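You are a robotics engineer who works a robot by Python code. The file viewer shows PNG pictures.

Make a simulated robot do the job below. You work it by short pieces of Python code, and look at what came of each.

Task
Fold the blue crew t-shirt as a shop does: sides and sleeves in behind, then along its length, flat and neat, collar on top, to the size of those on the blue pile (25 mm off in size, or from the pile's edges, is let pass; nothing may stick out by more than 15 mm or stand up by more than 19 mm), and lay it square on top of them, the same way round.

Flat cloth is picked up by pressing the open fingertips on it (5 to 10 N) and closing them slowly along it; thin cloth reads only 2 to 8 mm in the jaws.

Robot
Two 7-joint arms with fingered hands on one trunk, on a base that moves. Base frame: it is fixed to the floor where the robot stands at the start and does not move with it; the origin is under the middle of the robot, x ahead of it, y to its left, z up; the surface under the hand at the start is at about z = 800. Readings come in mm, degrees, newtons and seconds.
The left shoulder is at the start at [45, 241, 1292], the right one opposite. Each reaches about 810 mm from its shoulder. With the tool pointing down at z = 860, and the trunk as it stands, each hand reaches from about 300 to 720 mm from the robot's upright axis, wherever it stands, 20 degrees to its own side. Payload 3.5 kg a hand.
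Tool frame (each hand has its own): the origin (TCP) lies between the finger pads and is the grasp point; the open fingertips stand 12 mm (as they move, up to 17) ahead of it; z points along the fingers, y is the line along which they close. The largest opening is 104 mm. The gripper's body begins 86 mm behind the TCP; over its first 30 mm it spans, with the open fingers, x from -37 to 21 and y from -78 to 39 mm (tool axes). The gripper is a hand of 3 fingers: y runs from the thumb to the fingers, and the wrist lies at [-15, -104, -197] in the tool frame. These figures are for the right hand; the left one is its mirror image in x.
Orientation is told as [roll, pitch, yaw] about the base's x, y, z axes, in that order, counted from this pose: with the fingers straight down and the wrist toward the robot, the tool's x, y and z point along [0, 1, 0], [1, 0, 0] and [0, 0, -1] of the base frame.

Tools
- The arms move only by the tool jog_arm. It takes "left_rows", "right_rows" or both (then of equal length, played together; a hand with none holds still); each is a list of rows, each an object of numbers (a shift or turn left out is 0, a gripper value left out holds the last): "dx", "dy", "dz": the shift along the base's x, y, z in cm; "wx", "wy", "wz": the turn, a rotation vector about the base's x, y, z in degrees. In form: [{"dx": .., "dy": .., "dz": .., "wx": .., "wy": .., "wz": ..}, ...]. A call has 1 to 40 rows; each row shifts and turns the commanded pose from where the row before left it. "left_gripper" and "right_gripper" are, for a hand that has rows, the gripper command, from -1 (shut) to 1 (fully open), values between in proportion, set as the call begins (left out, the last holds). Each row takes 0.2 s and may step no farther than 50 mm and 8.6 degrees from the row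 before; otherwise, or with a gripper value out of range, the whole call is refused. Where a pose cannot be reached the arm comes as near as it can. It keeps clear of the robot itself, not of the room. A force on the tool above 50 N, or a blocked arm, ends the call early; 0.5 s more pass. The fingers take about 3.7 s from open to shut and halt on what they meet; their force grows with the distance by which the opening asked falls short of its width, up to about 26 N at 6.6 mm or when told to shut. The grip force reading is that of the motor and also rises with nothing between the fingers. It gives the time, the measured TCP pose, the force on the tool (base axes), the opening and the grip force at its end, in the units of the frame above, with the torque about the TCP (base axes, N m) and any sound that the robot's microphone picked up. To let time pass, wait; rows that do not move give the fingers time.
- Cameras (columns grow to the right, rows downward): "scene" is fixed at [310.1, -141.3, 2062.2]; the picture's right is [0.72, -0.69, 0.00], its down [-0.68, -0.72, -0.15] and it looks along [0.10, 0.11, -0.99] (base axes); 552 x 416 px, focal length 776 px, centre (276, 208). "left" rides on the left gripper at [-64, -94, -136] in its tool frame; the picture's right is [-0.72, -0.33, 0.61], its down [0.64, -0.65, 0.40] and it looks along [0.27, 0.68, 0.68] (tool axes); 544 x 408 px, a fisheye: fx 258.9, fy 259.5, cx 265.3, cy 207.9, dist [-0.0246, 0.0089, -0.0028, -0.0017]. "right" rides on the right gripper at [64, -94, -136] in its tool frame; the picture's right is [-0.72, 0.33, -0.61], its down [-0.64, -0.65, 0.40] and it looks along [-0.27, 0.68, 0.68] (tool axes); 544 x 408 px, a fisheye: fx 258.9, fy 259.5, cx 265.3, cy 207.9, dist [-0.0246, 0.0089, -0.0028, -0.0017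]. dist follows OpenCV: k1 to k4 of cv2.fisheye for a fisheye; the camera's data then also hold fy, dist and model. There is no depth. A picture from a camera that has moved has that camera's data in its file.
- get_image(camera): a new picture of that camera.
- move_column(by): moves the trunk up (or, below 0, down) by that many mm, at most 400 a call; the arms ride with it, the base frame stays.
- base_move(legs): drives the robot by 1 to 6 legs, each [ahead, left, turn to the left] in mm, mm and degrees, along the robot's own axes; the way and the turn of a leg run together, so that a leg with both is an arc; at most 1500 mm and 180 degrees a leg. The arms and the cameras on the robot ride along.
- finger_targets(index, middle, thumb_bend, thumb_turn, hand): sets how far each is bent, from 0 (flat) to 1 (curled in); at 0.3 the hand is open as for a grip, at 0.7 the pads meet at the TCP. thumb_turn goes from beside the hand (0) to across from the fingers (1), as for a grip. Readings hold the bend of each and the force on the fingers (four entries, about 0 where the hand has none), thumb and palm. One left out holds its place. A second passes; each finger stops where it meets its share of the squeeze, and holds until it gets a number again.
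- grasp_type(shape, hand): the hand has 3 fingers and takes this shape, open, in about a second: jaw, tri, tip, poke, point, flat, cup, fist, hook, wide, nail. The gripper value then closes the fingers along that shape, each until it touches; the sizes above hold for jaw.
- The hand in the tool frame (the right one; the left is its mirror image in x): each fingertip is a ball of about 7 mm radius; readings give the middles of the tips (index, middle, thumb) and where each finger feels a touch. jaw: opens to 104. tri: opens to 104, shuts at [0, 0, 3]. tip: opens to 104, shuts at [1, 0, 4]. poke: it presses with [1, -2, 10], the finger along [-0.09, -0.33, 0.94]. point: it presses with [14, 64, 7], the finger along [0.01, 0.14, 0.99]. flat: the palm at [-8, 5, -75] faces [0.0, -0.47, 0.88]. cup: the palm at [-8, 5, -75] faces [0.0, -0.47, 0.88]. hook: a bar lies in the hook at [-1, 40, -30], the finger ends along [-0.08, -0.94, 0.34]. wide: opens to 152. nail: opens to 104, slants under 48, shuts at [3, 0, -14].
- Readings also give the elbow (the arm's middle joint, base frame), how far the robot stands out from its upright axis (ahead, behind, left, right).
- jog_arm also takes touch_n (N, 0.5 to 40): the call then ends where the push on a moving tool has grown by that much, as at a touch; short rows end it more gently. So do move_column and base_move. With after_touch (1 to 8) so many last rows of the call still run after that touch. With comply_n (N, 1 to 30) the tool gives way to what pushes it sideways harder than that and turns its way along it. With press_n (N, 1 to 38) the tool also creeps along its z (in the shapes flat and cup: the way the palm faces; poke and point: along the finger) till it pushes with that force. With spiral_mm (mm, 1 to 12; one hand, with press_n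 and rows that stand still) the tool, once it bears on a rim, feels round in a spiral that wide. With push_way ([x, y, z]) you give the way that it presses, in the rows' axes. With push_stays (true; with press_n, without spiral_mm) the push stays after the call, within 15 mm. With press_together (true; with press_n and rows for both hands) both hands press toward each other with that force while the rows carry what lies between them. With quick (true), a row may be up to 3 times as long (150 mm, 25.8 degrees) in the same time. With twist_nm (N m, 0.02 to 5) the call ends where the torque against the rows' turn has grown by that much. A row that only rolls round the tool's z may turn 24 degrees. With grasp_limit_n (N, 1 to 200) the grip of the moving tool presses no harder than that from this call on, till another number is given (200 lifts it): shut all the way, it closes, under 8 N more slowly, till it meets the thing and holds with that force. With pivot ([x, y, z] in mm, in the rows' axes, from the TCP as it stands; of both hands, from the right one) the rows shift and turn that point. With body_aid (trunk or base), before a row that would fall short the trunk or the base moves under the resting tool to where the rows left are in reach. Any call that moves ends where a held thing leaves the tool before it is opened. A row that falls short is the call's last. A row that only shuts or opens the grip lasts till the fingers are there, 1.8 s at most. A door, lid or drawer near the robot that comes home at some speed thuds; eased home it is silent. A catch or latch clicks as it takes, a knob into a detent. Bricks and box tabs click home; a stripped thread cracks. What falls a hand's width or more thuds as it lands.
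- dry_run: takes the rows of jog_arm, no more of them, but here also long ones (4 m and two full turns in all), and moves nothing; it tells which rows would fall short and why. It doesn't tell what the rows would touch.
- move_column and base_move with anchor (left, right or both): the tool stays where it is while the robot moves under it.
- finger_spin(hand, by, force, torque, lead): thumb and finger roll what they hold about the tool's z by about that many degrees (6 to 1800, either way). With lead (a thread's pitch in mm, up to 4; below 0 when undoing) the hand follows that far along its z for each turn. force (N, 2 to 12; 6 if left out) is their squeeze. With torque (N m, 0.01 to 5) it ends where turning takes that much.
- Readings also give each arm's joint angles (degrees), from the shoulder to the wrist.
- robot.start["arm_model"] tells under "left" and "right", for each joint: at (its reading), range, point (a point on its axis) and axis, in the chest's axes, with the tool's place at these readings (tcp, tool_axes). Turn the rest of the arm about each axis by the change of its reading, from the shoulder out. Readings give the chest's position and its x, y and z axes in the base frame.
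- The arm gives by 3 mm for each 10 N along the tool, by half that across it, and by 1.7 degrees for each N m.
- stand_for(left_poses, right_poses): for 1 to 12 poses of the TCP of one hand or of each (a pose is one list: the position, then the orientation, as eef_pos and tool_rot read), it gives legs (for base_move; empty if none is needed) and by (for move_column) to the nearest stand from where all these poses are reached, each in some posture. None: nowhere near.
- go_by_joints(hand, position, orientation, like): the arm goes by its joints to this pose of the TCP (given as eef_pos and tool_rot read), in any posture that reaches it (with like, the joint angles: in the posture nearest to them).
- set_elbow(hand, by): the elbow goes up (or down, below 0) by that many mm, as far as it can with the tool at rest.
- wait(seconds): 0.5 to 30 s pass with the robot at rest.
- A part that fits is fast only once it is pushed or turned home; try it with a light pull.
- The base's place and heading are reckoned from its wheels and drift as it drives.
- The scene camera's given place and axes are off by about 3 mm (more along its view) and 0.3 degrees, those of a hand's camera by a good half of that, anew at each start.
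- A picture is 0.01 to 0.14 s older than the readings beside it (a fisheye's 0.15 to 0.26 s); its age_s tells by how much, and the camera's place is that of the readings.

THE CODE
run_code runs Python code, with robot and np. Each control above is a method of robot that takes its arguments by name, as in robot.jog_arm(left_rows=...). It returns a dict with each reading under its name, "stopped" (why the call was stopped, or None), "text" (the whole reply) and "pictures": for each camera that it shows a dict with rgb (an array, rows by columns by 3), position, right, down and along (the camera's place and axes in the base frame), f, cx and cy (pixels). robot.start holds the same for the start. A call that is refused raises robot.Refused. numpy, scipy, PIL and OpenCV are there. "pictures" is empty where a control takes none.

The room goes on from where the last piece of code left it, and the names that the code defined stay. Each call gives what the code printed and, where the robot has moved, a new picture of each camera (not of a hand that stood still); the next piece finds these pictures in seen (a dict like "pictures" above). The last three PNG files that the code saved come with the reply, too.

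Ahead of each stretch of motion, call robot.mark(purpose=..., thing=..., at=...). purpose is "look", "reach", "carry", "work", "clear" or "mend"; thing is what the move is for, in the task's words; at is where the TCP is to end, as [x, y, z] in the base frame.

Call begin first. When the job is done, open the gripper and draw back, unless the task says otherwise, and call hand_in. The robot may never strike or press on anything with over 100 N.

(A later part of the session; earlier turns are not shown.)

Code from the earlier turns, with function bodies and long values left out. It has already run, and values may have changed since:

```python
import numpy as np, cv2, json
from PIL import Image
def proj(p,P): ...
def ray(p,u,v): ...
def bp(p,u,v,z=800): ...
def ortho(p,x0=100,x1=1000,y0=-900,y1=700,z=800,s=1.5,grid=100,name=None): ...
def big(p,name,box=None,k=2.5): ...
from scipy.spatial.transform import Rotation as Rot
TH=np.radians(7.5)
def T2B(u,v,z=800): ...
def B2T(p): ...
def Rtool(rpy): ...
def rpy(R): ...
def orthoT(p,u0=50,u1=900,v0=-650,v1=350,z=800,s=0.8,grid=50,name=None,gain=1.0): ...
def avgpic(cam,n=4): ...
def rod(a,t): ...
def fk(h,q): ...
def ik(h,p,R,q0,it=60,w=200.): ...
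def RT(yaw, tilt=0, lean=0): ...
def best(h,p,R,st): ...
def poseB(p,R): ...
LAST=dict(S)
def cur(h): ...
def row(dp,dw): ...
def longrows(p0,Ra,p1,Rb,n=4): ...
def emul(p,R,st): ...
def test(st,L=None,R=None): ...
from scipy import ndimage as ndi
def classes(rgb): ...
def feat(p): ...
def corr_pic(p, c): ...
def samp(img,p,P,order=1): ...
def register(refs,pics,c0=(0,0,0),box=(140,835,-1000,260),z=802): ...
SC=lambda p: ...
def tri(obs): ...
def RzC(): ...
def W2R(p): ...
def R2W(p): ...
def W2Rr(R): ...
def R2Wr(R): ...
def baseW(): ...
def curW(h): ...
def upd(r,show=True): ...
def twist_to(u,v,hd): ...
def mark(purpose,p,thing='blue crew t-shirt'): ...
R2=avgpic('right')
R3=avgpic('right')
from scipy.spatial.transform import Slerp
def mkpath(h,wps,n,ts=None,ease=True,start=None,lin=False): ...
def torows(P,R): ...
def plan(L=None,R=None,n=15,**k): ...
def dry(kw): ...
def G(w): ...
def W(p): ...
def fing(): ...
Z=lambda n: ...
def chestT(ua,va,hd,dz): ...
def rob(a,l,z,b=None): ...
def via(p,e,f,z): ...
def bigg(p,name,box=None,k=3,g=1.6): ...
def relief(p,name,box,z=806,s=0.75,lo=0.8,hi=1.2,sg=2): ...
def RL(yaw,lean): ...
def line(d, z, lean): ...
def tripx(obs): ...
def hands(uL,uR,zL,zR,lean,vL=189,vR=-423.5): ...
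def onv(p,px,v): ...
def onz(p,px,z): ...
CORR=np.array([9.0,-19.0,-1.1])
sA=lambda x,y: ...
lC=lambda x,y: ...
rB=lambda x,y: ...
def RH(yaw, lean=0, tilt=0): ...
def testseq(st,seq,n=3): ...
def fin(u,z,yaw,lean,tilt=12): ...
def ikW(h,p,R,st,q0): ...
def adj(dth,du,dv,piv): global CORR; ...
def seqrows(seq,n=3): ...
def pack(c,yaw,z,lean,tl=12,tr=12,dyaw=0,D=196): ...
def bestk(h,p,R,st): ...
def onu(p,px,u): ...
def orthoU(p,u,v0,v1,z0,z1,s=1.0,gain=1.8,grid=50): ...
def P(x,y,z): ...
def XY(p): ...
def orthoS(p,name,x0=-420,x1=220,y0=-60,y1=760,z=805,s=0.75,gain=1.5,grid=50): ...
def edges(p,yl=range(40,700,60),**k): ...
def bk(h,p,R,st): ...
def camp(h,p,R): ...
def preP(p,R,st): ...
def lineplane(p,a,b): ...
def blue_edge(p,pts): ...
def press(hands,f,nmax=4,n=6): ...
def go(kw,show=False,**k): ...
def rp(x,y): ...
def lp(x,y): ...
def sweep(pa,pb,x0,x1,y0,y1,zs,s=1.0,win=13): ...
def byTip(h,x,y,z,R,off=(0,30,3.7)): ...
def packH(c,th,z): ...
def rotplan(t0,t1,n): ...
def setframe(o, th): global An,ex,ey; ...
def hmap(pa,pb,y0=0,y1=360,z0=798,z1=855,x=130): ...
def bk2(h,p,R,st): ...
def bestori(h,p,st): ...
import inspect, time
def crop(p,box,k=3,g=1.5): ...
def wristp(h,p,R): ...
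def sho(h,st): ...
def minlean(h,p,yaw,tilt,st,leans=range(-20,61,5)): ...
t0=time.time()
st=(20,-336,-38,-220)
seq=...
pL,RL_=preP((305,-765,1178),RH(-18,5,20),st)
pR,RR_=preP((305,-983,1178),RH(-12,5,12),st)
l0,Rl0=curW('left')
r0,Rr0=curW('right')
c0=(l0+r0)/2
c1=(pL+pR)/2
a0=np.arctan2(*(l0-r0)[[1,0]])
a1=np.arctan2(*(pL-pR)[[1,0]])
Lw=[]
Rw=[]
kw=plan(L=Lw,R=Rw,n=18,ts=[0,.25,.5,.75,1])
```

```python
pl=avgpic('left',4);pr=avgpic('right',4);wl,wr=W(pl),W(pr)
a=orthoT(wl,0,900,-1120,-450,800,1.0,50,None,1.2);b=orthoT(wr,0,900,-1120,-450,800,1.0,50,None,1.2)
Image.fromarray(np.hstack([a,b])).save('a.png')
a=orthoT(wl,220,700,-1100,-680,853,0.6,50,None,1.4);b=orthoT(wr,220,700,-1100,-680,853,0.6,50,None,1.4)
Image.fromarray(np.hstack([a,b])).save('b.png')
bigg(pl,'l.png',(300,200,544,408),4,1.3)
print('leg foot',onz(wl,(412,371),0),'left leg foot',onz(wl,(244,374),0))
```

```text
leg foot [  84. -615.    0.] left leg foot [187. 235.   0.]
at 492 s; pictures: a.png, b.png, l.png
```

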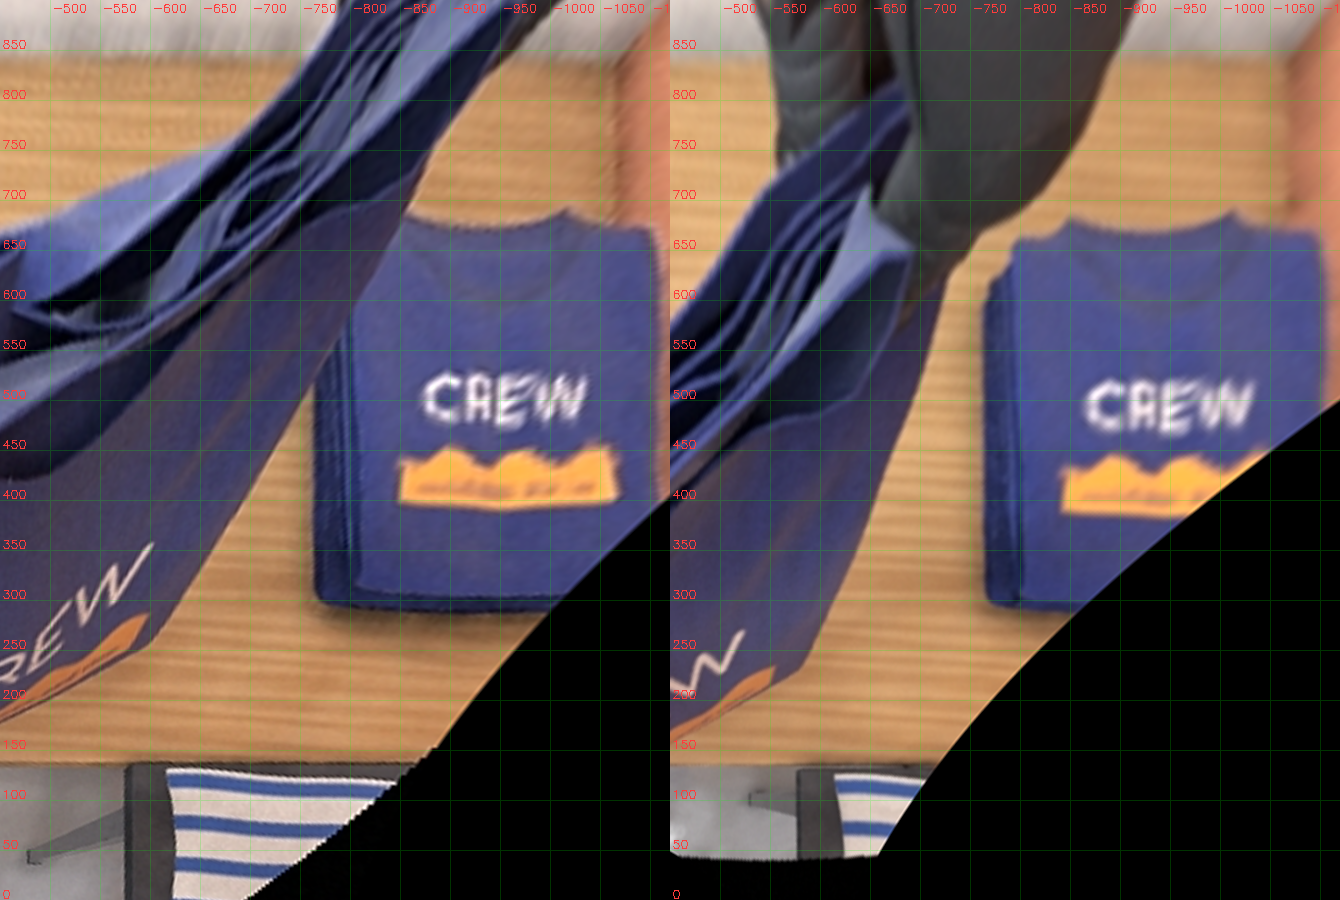

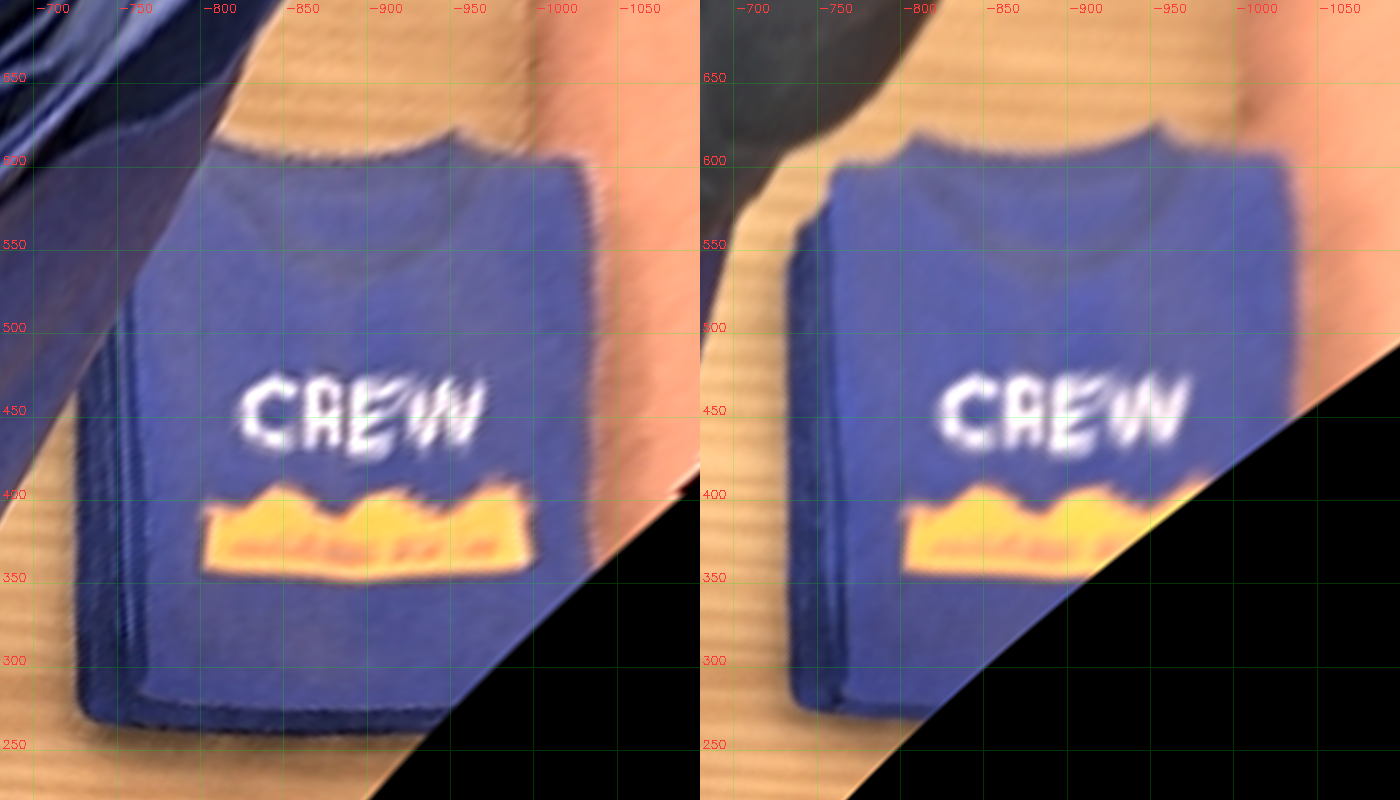

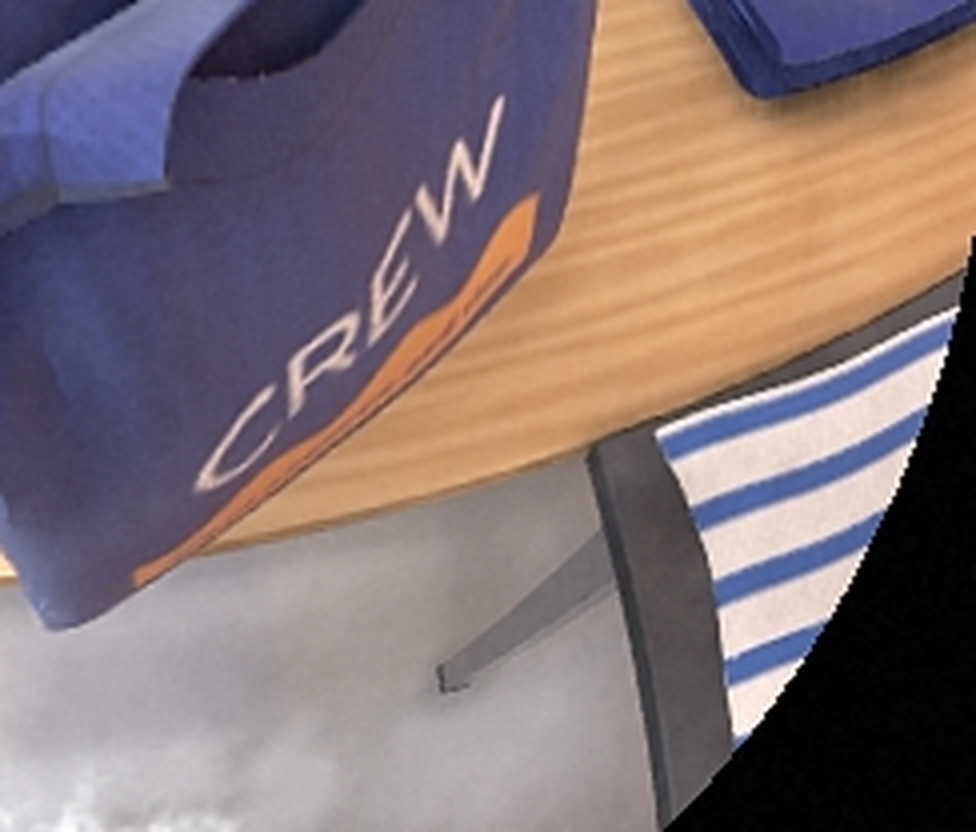

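```python
leg=twist_to(20,-334,-38);print(leg)
b0=baseW()
leg[2]*=1.05
mark('carry',(305,-874,1178))
t0=LAST['time']
r=robot.base_move(legs=[leg]);upd(r,True);print(r['text'][-400:])
pl=avgpic('left',4);pr=avgpic('right',4);wl,wr=W(pl),W(pr)
a=orthoT(wl,0,900,-1120,-450,800,1.0,50,None,1.2);b=orthoT(wr,0,900,-1120,-450,800,1.0,50,None,1.2)
Image.fromarray(np.hstack([a,b])).save('a.png')
a=orthoT(wl,220,700,-1100,-680,853,0.6,50,None,1.4);b=orthoT(wr,220,700,-1100,-680,853,0.6,50,None,1.4)
Image.fromarray(np.hstack([a,b])).save('b.png')
```

```text
[436.6958399982188, -17.146058321400346, -37.31]
t 498.9 stopped stopped in leg 1: the robot was blocked (the scanner: something stands in the base's way); the commanded pose is now the measured one baseW [ -23.1 -309.5  -36.5] chest [  54. -362. 1075.] pitch 14.8
  left [ 273.6 -727.9 1178.1] rot [-19.9  -4.8 -16.3] F [ 1.5  0.1 -1.2] w 0.0 gf 25.9 elb [ 317. -386. 1265.] q [147 -15 -80  66  82 -97 106]
  right [ 280.5 -945.3 1178.1] rot [-12.   -4.8 -10.6] F [ 0.1 -0.6 -0.5] w 0.0 gf 25.6 elb [  22. -849. 1130.] q [ 113   38  -35   72   61 -107   -9]
 [-169.0, 585.0]
robot x, y, heading: [10.2, -296.7, -27.3]
stands out: [660.0, 240.0, 300.0, 480.0]
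chest position: [94.3, -336.5, 1075.0]
chest axes: [[0.861, -0.4396, -0.2558], [0.4548, 0.8906, 0.0], [0.2278, -0.1164, 0.9667]]
stops so far: 3, the hardest at 78 N
stopped in leg 1: the robot was blocked (the scanner: something stands in the base's way); the commanded pose is now the measured one
at 499 s; pictures: scene, right, left, a.png, b.png
```

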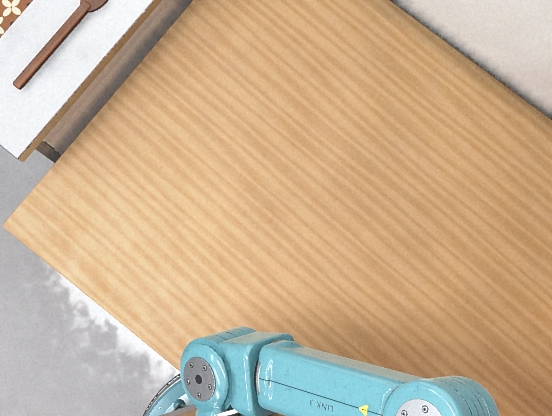

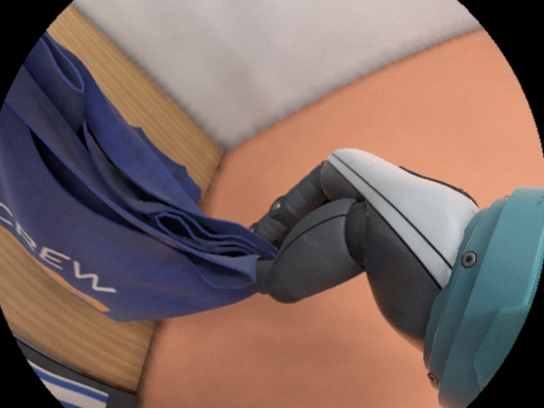

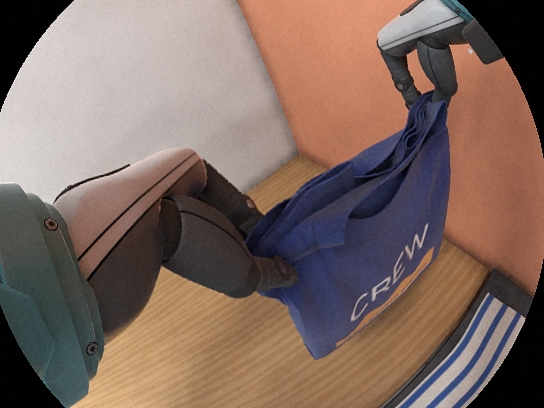

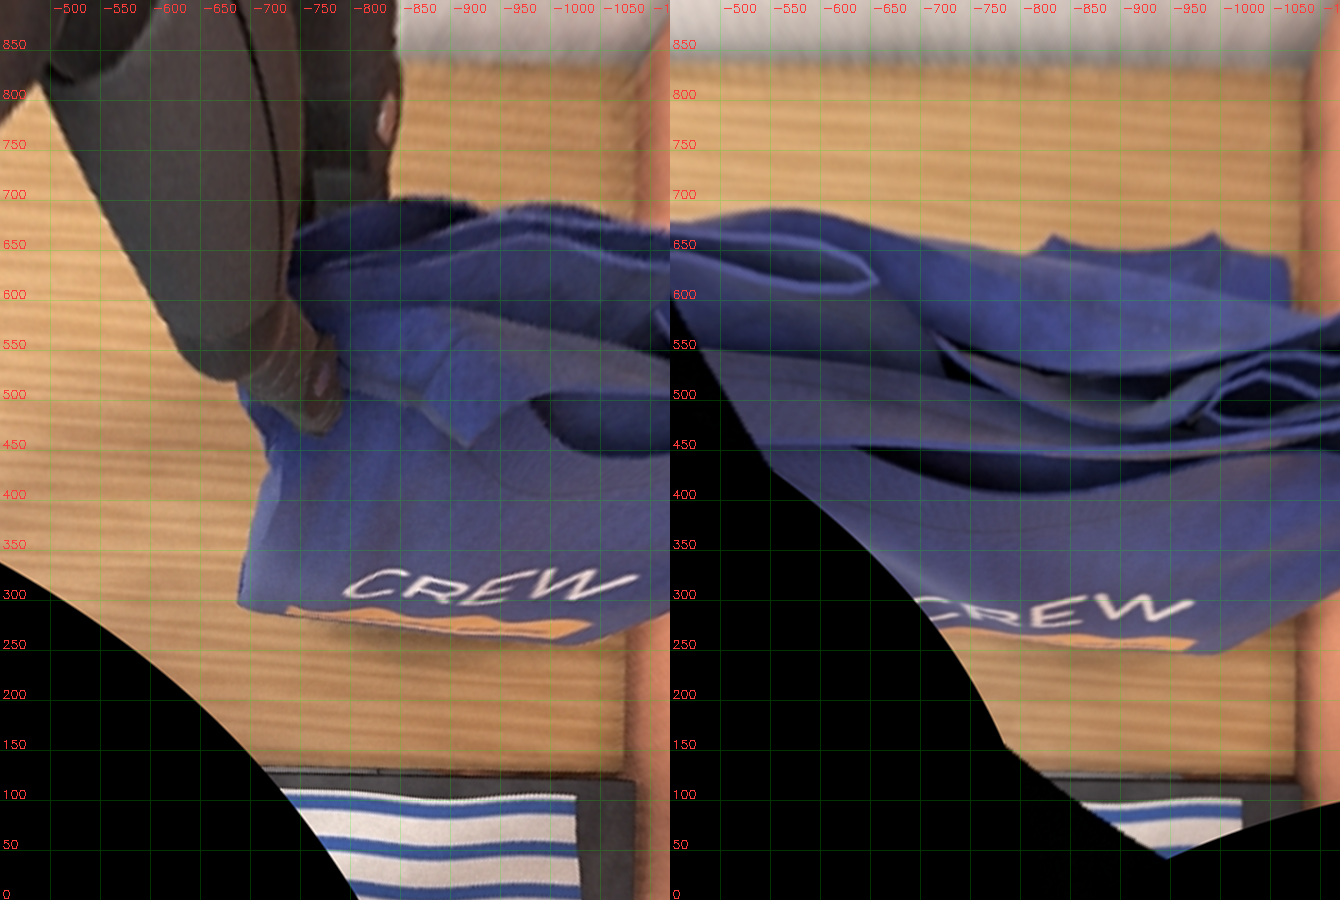

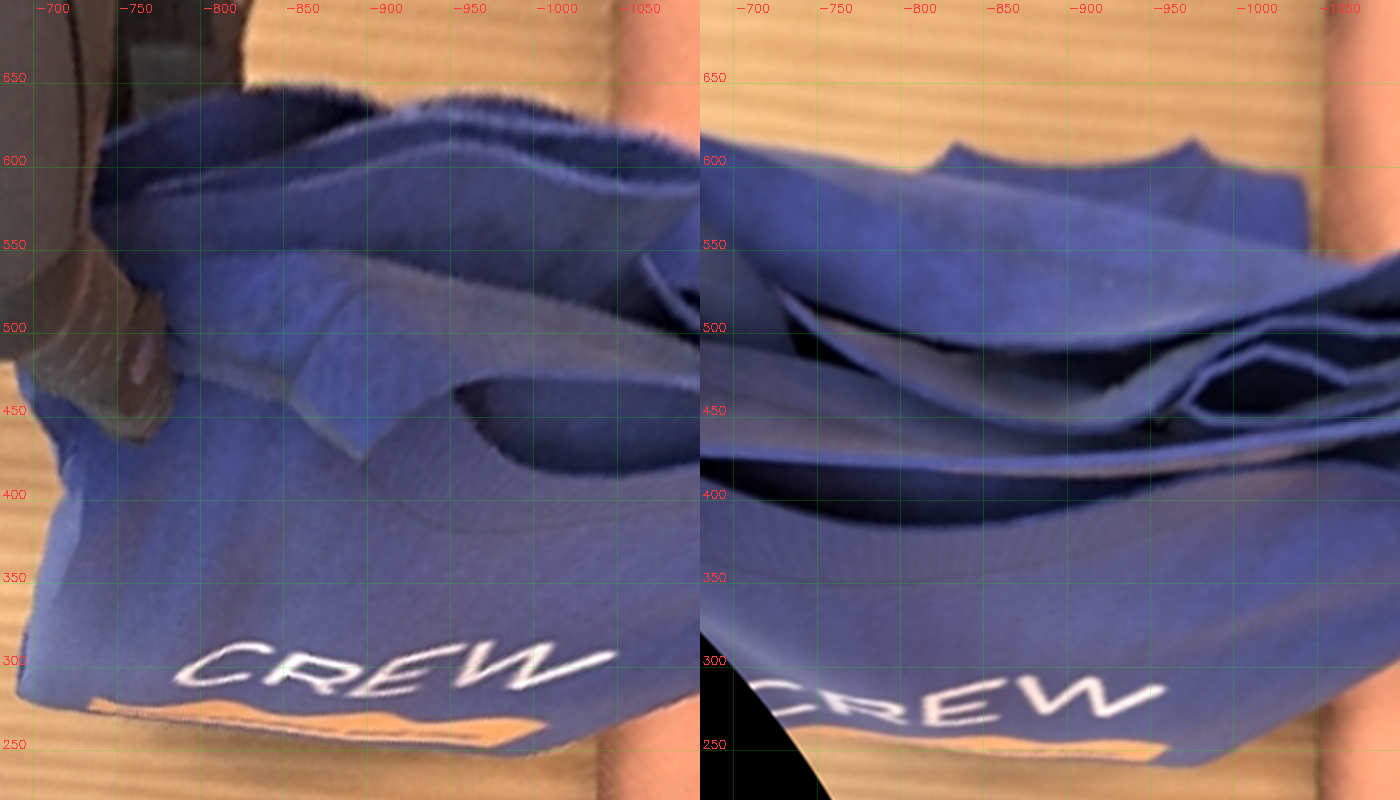

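```python
print('baseW', baseW().round(1), CORR)
pl=avgpic('left',6);pr=avgpic('right',6)
def edgefit(p,kind,a0,a1,b,half=25,z=800,step=25):
    # kind 'u': an edge at u~b, sampled over v in a0..a1; kind 'v': an edge at v~b, sampled over u
    out=[]
    for a in np.arange(a0,a1+1,step):
        bs=np.arange(b-half,b+half,0.5);aa=np.arange(a-10,a+10,1.0);Bq,Aq=np.meshgrid(bs,aa,indexing='ij')
        U,V=(Bq,Aq) if kind=='u' else (Aq,Bq)
        X=U*np.cos(TH)-V*np.sin(TH);Y=U*np.sin(TH)+V*np.cos(TH)
        uv=proj(p,np.stack([X,Y,np.full_like(X,z)],-1)).astype(np.float32)
        c=cv2.remap(p['rgb'].astype(np.float32),uv[...,0]-0.5,uv[...,1]-0.5,cv2.INTER_LINEAR).mean(1)
        l=np.log(c+5);ch=l-l.mean(1,keepdims=True)
        g=np.linalg.norm(ndi.gaussian_filter1d(ch,4,axis=0,order=1),axis=1)
        out.append((a,bs[g.argmax()]))
    o=np.array(out);k=np.polyfit(o[:,0],o[:,1],1)
    return o,k
def showedges(wl,wr):
    for nm,p,specs in (('L',wl,[('u',-1040,-880,837),('u',-1040,-760,130),('v',150,240,-1068),('v',720,810,-1068)]),('R',wr,[('u',-1040,-480,837),('u',-1040,-880,128),('v',150,240,-1068),('v',660,810,-1068)])):
        for s in specs:
            o,k=edgefit(p,*s);print(nm,s,'slope deg',np.degrees(k[0]).round(2),o[:,1].round().astype(int))
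showedges(W(pl),W(pr))
```

```text
baseW [ -23.1 -309.5  -36.5] [ 16.08017941 -12.97627385  -1.69      ]
L ('u', -1040, -880, 837) slope deg 1.96 [833 835 836 837 837 838 838]
L ('u', -1040, -760, 130) slope deg 2.67 [122 122 123 123 122 122 124 130 130 132 132 133]
L ('v', 150, 240, -1068) slope deg -1.15 [-1073 -1074 -1074 -1074]
L ('v', 720, 810, -1068) slope deg -1.15 [-1084 -1086 -1086 -1086]
R ('u', -1040, -480, 837) slope deg 0.74 [828 831 832 832 833 833 834 834 834 834 834 834 834 834 835 836 836 836
 837 838 837 838 838]
R ('u', -1040, -880, 128) slope deg 4.99 [118 118 118 118 128 128 128]
R ('v', 150, 240, -1068) slope deg 2.41 [-1078 -1074 -1074 -1075]
R ('v', 660, 810, -1068) slope deg -1.06 [-1080 -1080 -1080 -1081 -1082 -1082 -1082]
at 499 s; pictures: none, as the robot has not moved
```

```python
adj(0.9,5,16,(500,-900));print(baseW().round(1),[curW(h)[0].round(1) for h in ('left','right')])
wl,wr=W(pl),W(pr);showedges(wl,wr)
b=baseW()
for du_,dv_ in ((0,0),(40,-8)):
  for hd in (b[2],-32,-39):
    for dz in (-220,-300):
        st=(b[0]+du_,b[1]+dv_,hd,dz)
        print(np.round(st),'touchL',minlean('left',(292,-790,1140),-20,22,st,(-10,0,10,20)),'touchR',minlean('right',(292,-1008,1140),-12,12,st,(-10,0,10,20)),'endL',minlean('left',(556,-790,887),-10,15,st,(-20,-10,0,10)),'endR',minlean('right',(556,-1008,887),-15,15,st,range(-10,51,5)))
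```

```text
[ -27.3 -301.8  -35.6] [array([ 275.9, -715.5, 1178.1]), array([ 286.2, -932.8, 1178.1])]
L ('u', -1040, -880, 837) slope deg 0.78 [842 840 842 842 842 842 843]
L ('u', -1040, -760, 130) slope deg -2.72 [128 130 128 130 129 128 128 134 134 135 108 108]
L ('v', 150, 240, -1068) slope deg -0.46 [-1062 -1062 -1063 -1063]
L ('v', 720, 810, -1068) slope deg -0.34 [-1065 -1066 -1064 -1066]
R ('u', -1040, -480, 837) slope deg -0.14 [838 836 838 838 838 839 838 838 839 838 838 837 836 837 837 837 838 837
 838 837 837 836 837]
R ('u', -1040, -880, 128) slope deg 4.01 [125 124 124 125 132 133 133]
R ('v', 150, 240, -1068) slope deg 1.03 [-1064 -1068 -1064 -1064]
R ('v', 660, 810, -1068) slope deg -3.72 [-1048 -1061 -1060 -1062 -1062 -1062 -1062]
[ -27. -302.  -36. -220.] touchL None touchR 0 endL 10 endR 40
[ -27. -302.  -36. -300.] touchL None touchR 0 endL 10 endR 25
[ -27. -302.  -32. -220.] touchL None touchR -10 endL None endR 30
[ -27. -302.  -32. -300.] touchL None touchR 0 endL None endR 20
[ -27. -302.  -39. -220.] touchL -10 touchR 0 endL 0 endR None
[ -27. -302.  -39. -300.] touchL 10 touchR 10 endL 0 endR 30
[  13. -310.  -36. -220.] touchL None touchR -10 endL 0 endR 20
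[  13. -310.  -36. -300.] touchL None touchR 0 endL -10 endR 10
[  13. -310.  -32. -220.] touchL None touchR -10 endL None endR 15
[  13. -310.  -32. -300.] touchL None touchR -10 endL 10 endR 5
[  13. -310.  -39. -220.] touchL -10 touchR -10 endL -10 endR 25
[  13. -310.  -39. -300.] touchL None touchR 0 endL -10 endR 15
at 499 s; pictures: none, as the robot has not moved
```

```python
bigg(R2,'a.png',(0,60,440,408),3,1.6);bigg(R3,'b.png',(0,60,440,408),3,1.8)
q=json.load(open('pics/1219_right.json'));im=np.array(Image.open('pics/1219_right.png').convert('RGB'));im2=np.array(Image.open('pics/1223_left.png').convert('RGB'))
im3=np.array(Image.open('pics/762_right.png').convert('RGB'));im4=np.array(Image.open('pics/216_right.png').convert('RGB'))
g=lambda a:np.clip(255*(a/255.*1.7)**0.8,0,255).astype(np.uint8)
Image.fromarray(cv2.resize(np.vstack([np.hstack([g(im2),g(im)]),np.hstack([g(im3),im4])]),None,fx=1.4,fy=1.4)).save('c.png')
```

```text
at 499 s; pictures: a.png, b.png, c.png
```

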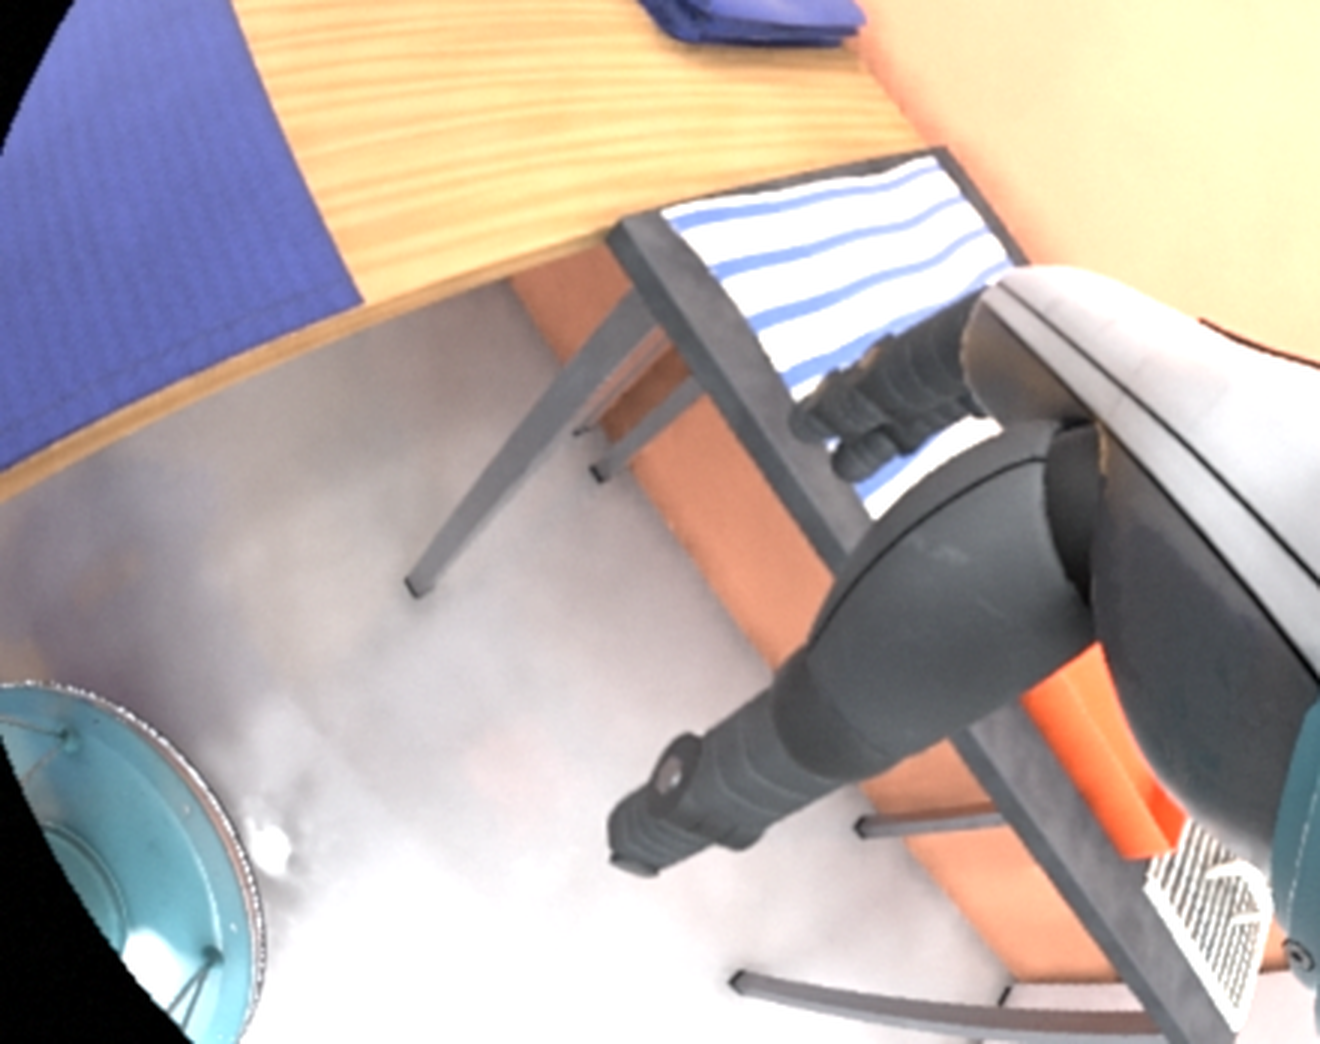

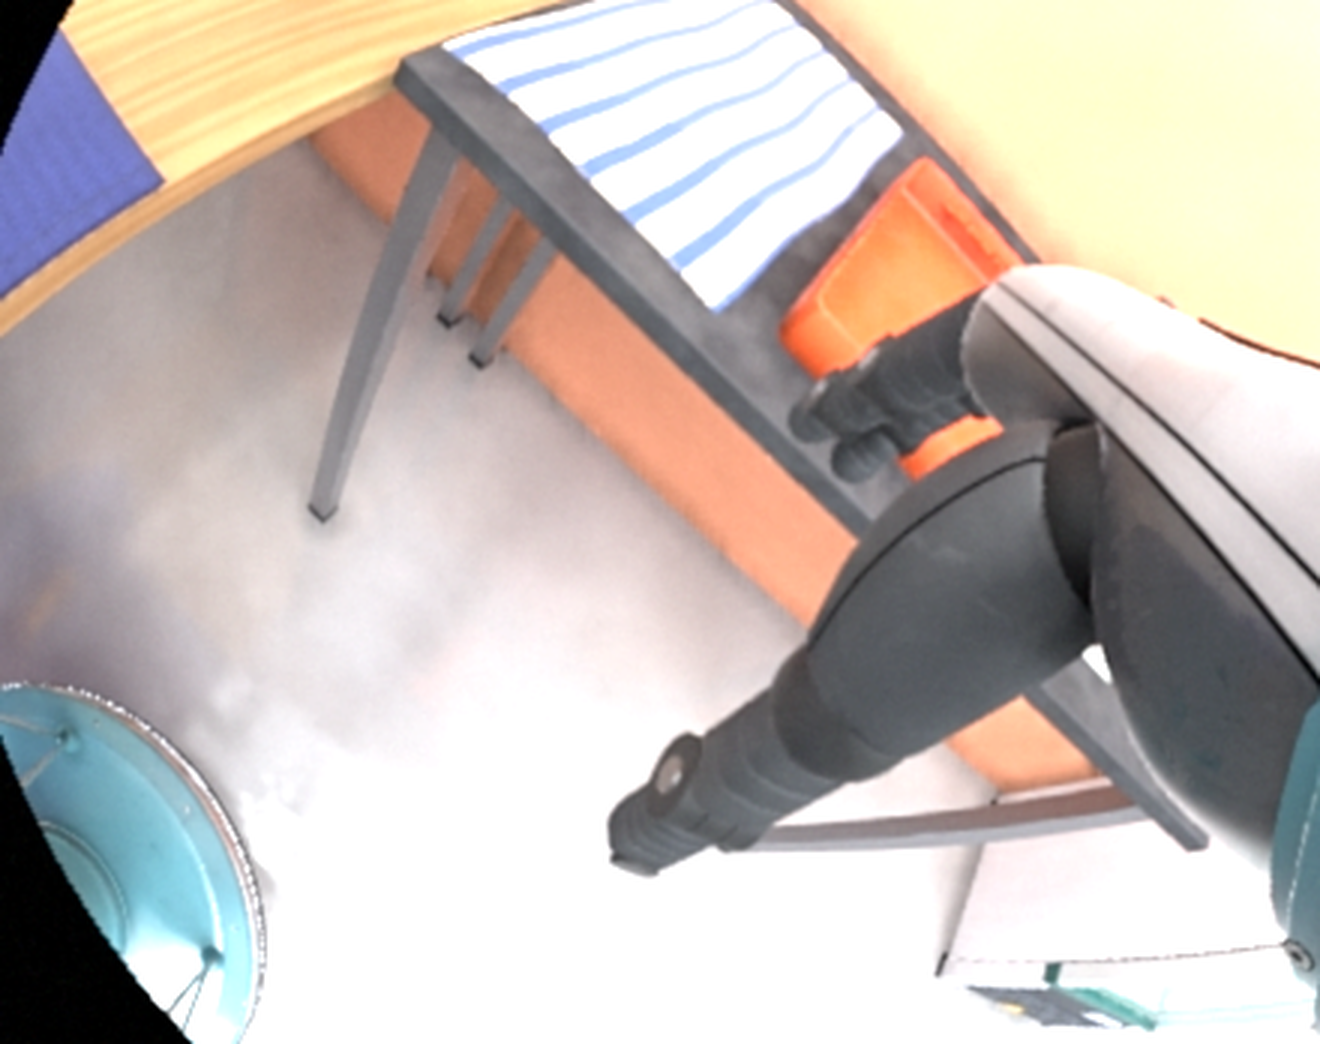

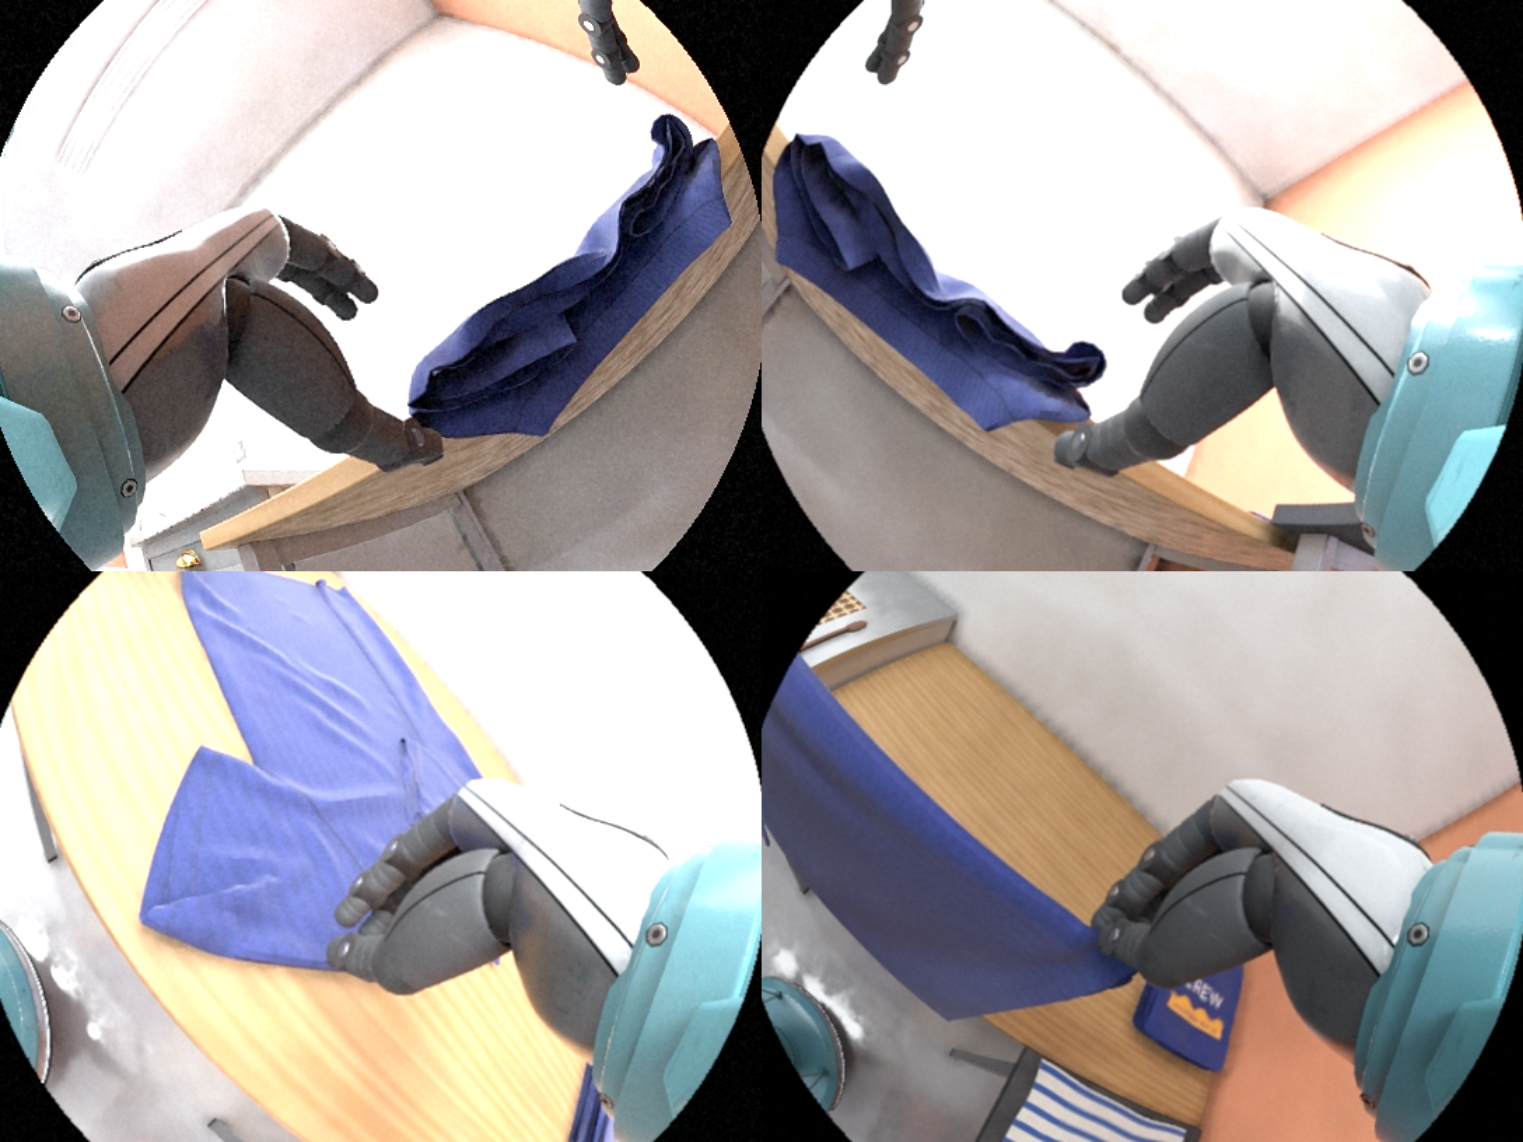

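```python
leg=twist_to(18,-300,-38.5);leg[2]*=1.05;print(leg)
mark('carry',(300,-840,1178))
r=robot.base_move(legs=[leg]);upd(r,True);print(r['text'][-260:])
pl=avgpic('left',6);pr=avgpic('right',6);wl,wr=W(pl),W(pr);showedges(wl,wr)
```

```text
[35.07492579724083, 28.69643684488701, -3.0554999999999963]
t 501.2 stopped stopped in leg 1: the robot was blocked (the scanner: something stands in the base's way); the commanded pose is now the measured one baseW [ -20.2 -298.6  -35.4] chest [  53. -353. 1075.] pitch 14.8
  left [ 277.3 -716.1 1178.1] rot [-19.9  -4.8 -15.6] F [ 1.4 -0.5 -1.3] w 0.0 gf 25.6 elb [ 317. -373. 1265.] q [147 -15 -80  66  82 -97 106]
  right [ 286.7 -933.3 1178.1] rot [-12.   -4.8  -9.9] F [-0.1 -0.2 -0.3] w 0.0 gf 26.0 elb [  27. -839. 1130.] q [ 113   38  -35   72   61 -107   -9]
chest axes: [[0.8594, -0.4427, -0.2558], [0.4579, 0.889, 0.0], [0.2274, -0.1172, 0.9667]]
stops so far: 4, the hardest at 78 N
stopped in leg 1: the robot was blocked (the scanner: something stands in the base's way); the commanded pose is now the measured one
L ('u', -1040, -880, 837) slope deg 0.86 [842 841 842 842 843 843 844]
L ('u', -1040, -760, 130) slope deg -2.64 [128 130 129 130 128 128 128 134 135 136 108 108]
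L ('v', 150, 240, -1068) slope deg 0.92 [-1062 -1067 -1063 -1062]
L ('v', 720, 810, -1068) slope deg -0.46 [-1066 -1065 -1066 -1066]
R ('u', -1040, -480, 837) slope deg -0.07 [836 835 837 836 838 838 838 838 838 838 838 838 837 837 836 836 836 836
 836 836 836 837 836]
R ('u', -1040, -880, 128) slope deg 4.01 [124 124 124 124 132 133 132]
R ('v', 150, 240, -1068) slope deg 4.13 [-1068 -1068 -1064 -1064]
R ('v', 660, 810, -1068) slope deg -3.11 [-1048 -1061 -1061 -1060 -1062 -1062 -1060]
at 501 s; pictures: scene
```

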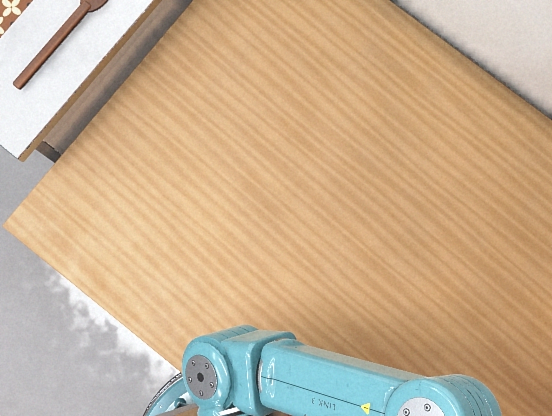

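```python
b=baseW()
for v_ in (b[1],-347):
  for hd in (b[2],-32):
    st=(-23,v_,hd,-218)
    print(np.round(st))
    print('  touchL',{(y,t):minlean('left',(292,-790,1140),y,t,st,(-10,0,10,20,30)) for y in (-20,-30) for t in (22,30)})
    print('  endL',{(y,t):minlean('left',(556,-790,887),y,t,st,(-20,-10,0,10,20)) for y in (-10,-20) for t in (15,25)})
    print('  endR',{(y,t):minlean('right',(556,-1008,887),y,t,st,range(0,51,5)) for y in (-15,-25) for t in (12,22)})
```

```text
[ -23. -299.  -35. -218.]
  touchL {(-20, 22): None, (-20, 30): -10, (-30, 22): 0, (-30, 30): -10}
  endL {(-10, 15): 20, (-10, 25): 0, (-20, 15): 10, (-20, 25): 0}
  endR {(-15, 12): 40, (-15, 22): 35, (-25, 12): 35, (-25, 22): 35}
[ -23. -299.  -32. -218.]
  touchL {(-20, 22): None, (-20, 30): None, (-30, 22): 20, (-30, 30): 0}
  endL {(-10, 15): None, (-10, 25): 10, (-20, 15): 20, (-20, 25): 10}
  endR {(-15, 12): 30, (-15, 22): 25, (-25, 12): 30, (-25, 22): 25}
[ -23. -347.  -35. -218.]
  touchL {(-20, 22): -10, (-20, 30): -10, (-30, 22): -10, (-30, 30): -10}
  endL {(-10, 15): -10, (-10, 25): -20, (-20, 15): -10, (-20, 25): -10}
  endR {(-15, 12): 25, (-15, 22): 20, (-25, 12): 20, (-25, 22): 20}
[ -23 -347  -32 -218]
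  touchL {(-20, 22): -10, (-20, 30): -10, (-30, 22): -10, (-30, 30): -10}
  endL {(-10, 15): 0, (-10, 25): -10, (-20, 15): 0, (-20, 25): -10}
  endR {(-15, 12): 15, (-15, 22): 15, (-25, 12): 15, (-25, 22): 15}
at 501 s; pictures: none, as the robot has not moved
```

```python
leg=twist_to(-25,-346,-33);leg[2]*=1.05;print(leg)
mark('carry',(300,-858,1178))
r=robot.base_move(legs=[leg]);upd(r,True);print(r['text'][-160:])
pl=avgpic('left',6);pr=avgpic('right',6);wl,wr=W(pl),W(pr);showedges(wl,wr)
bigg(pl,'l.png',None,2,1.3);bigg(pr,'r.png',None,2,1.3)
```

```text
[22.730059168471897, -41.92111128620478, 2.5095000000000005]
t 502.5 stopped None baseW [ -28.9 -346.2  -33. ] chest [  50. -397. 1075.] pitch 14.8
  left [ 289.7 -750.5 1178.3] rot [-19.9  -4.8 -13.2] F [ 1.1 -0.2 -1.6] w 0.0 gf 25.4 elb [ 315. -407. 1265.] q [147 -15 -80  66  82 -97 106]
  right [ 308.5 -967.1 1178.3] rot [-12.   -4.8  -7.5] F [0.  0.1 0.1] w 0.0 gf 26.1 elb [  45. -886. 1130.] q [ 113   38  -35   72   61 -107   -9]
tion: [100.5, -380.1, 1075.1]
chest axes: [[0.8775, -0.4058, -0.2555], [0.4197, 0.9077, -0.0001], [0.232, -0.1071, 0.9668]]
stops so far: 4, the hardest at 78 N
L ('u', -1040, -880, 837) slope deg 1.06 [842 842 842 844 844 844 844]
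L ('u', -1040, -760, 130) slope deg 0.12 [129 128 128 128 128 129 136 136 136 136 108 136]
L ('v', 150, 240, -1068) slope deg -0.34 [-1062 -1063 -1063 -1063]
L ('v', 720, 810, -1068) slope deg -0.46 [-1064 -1065 -1066 -1064]
R ('u', -1040, -480, 837) slope deg -0.12 [836 837 837 838 838 839 838 839 840 838 837 837 838 838 837 836 836 837
 837 837 837 838 837]
R ('u', -1040, -880, 128) slope deg 4.5 [124 124 124 132 134 134 134]
R ('v', 150, 240, -1068) slope deg 0.34 [-1064 -1064 -1064 -1064]
R ('v', 660, 810, -1068) slope deg 0.04 [-1062 -1061 -1062 -1062 -1062 -1060 -1062]
at 504 s; pictures: scene, right, left, l.png, r.png
```

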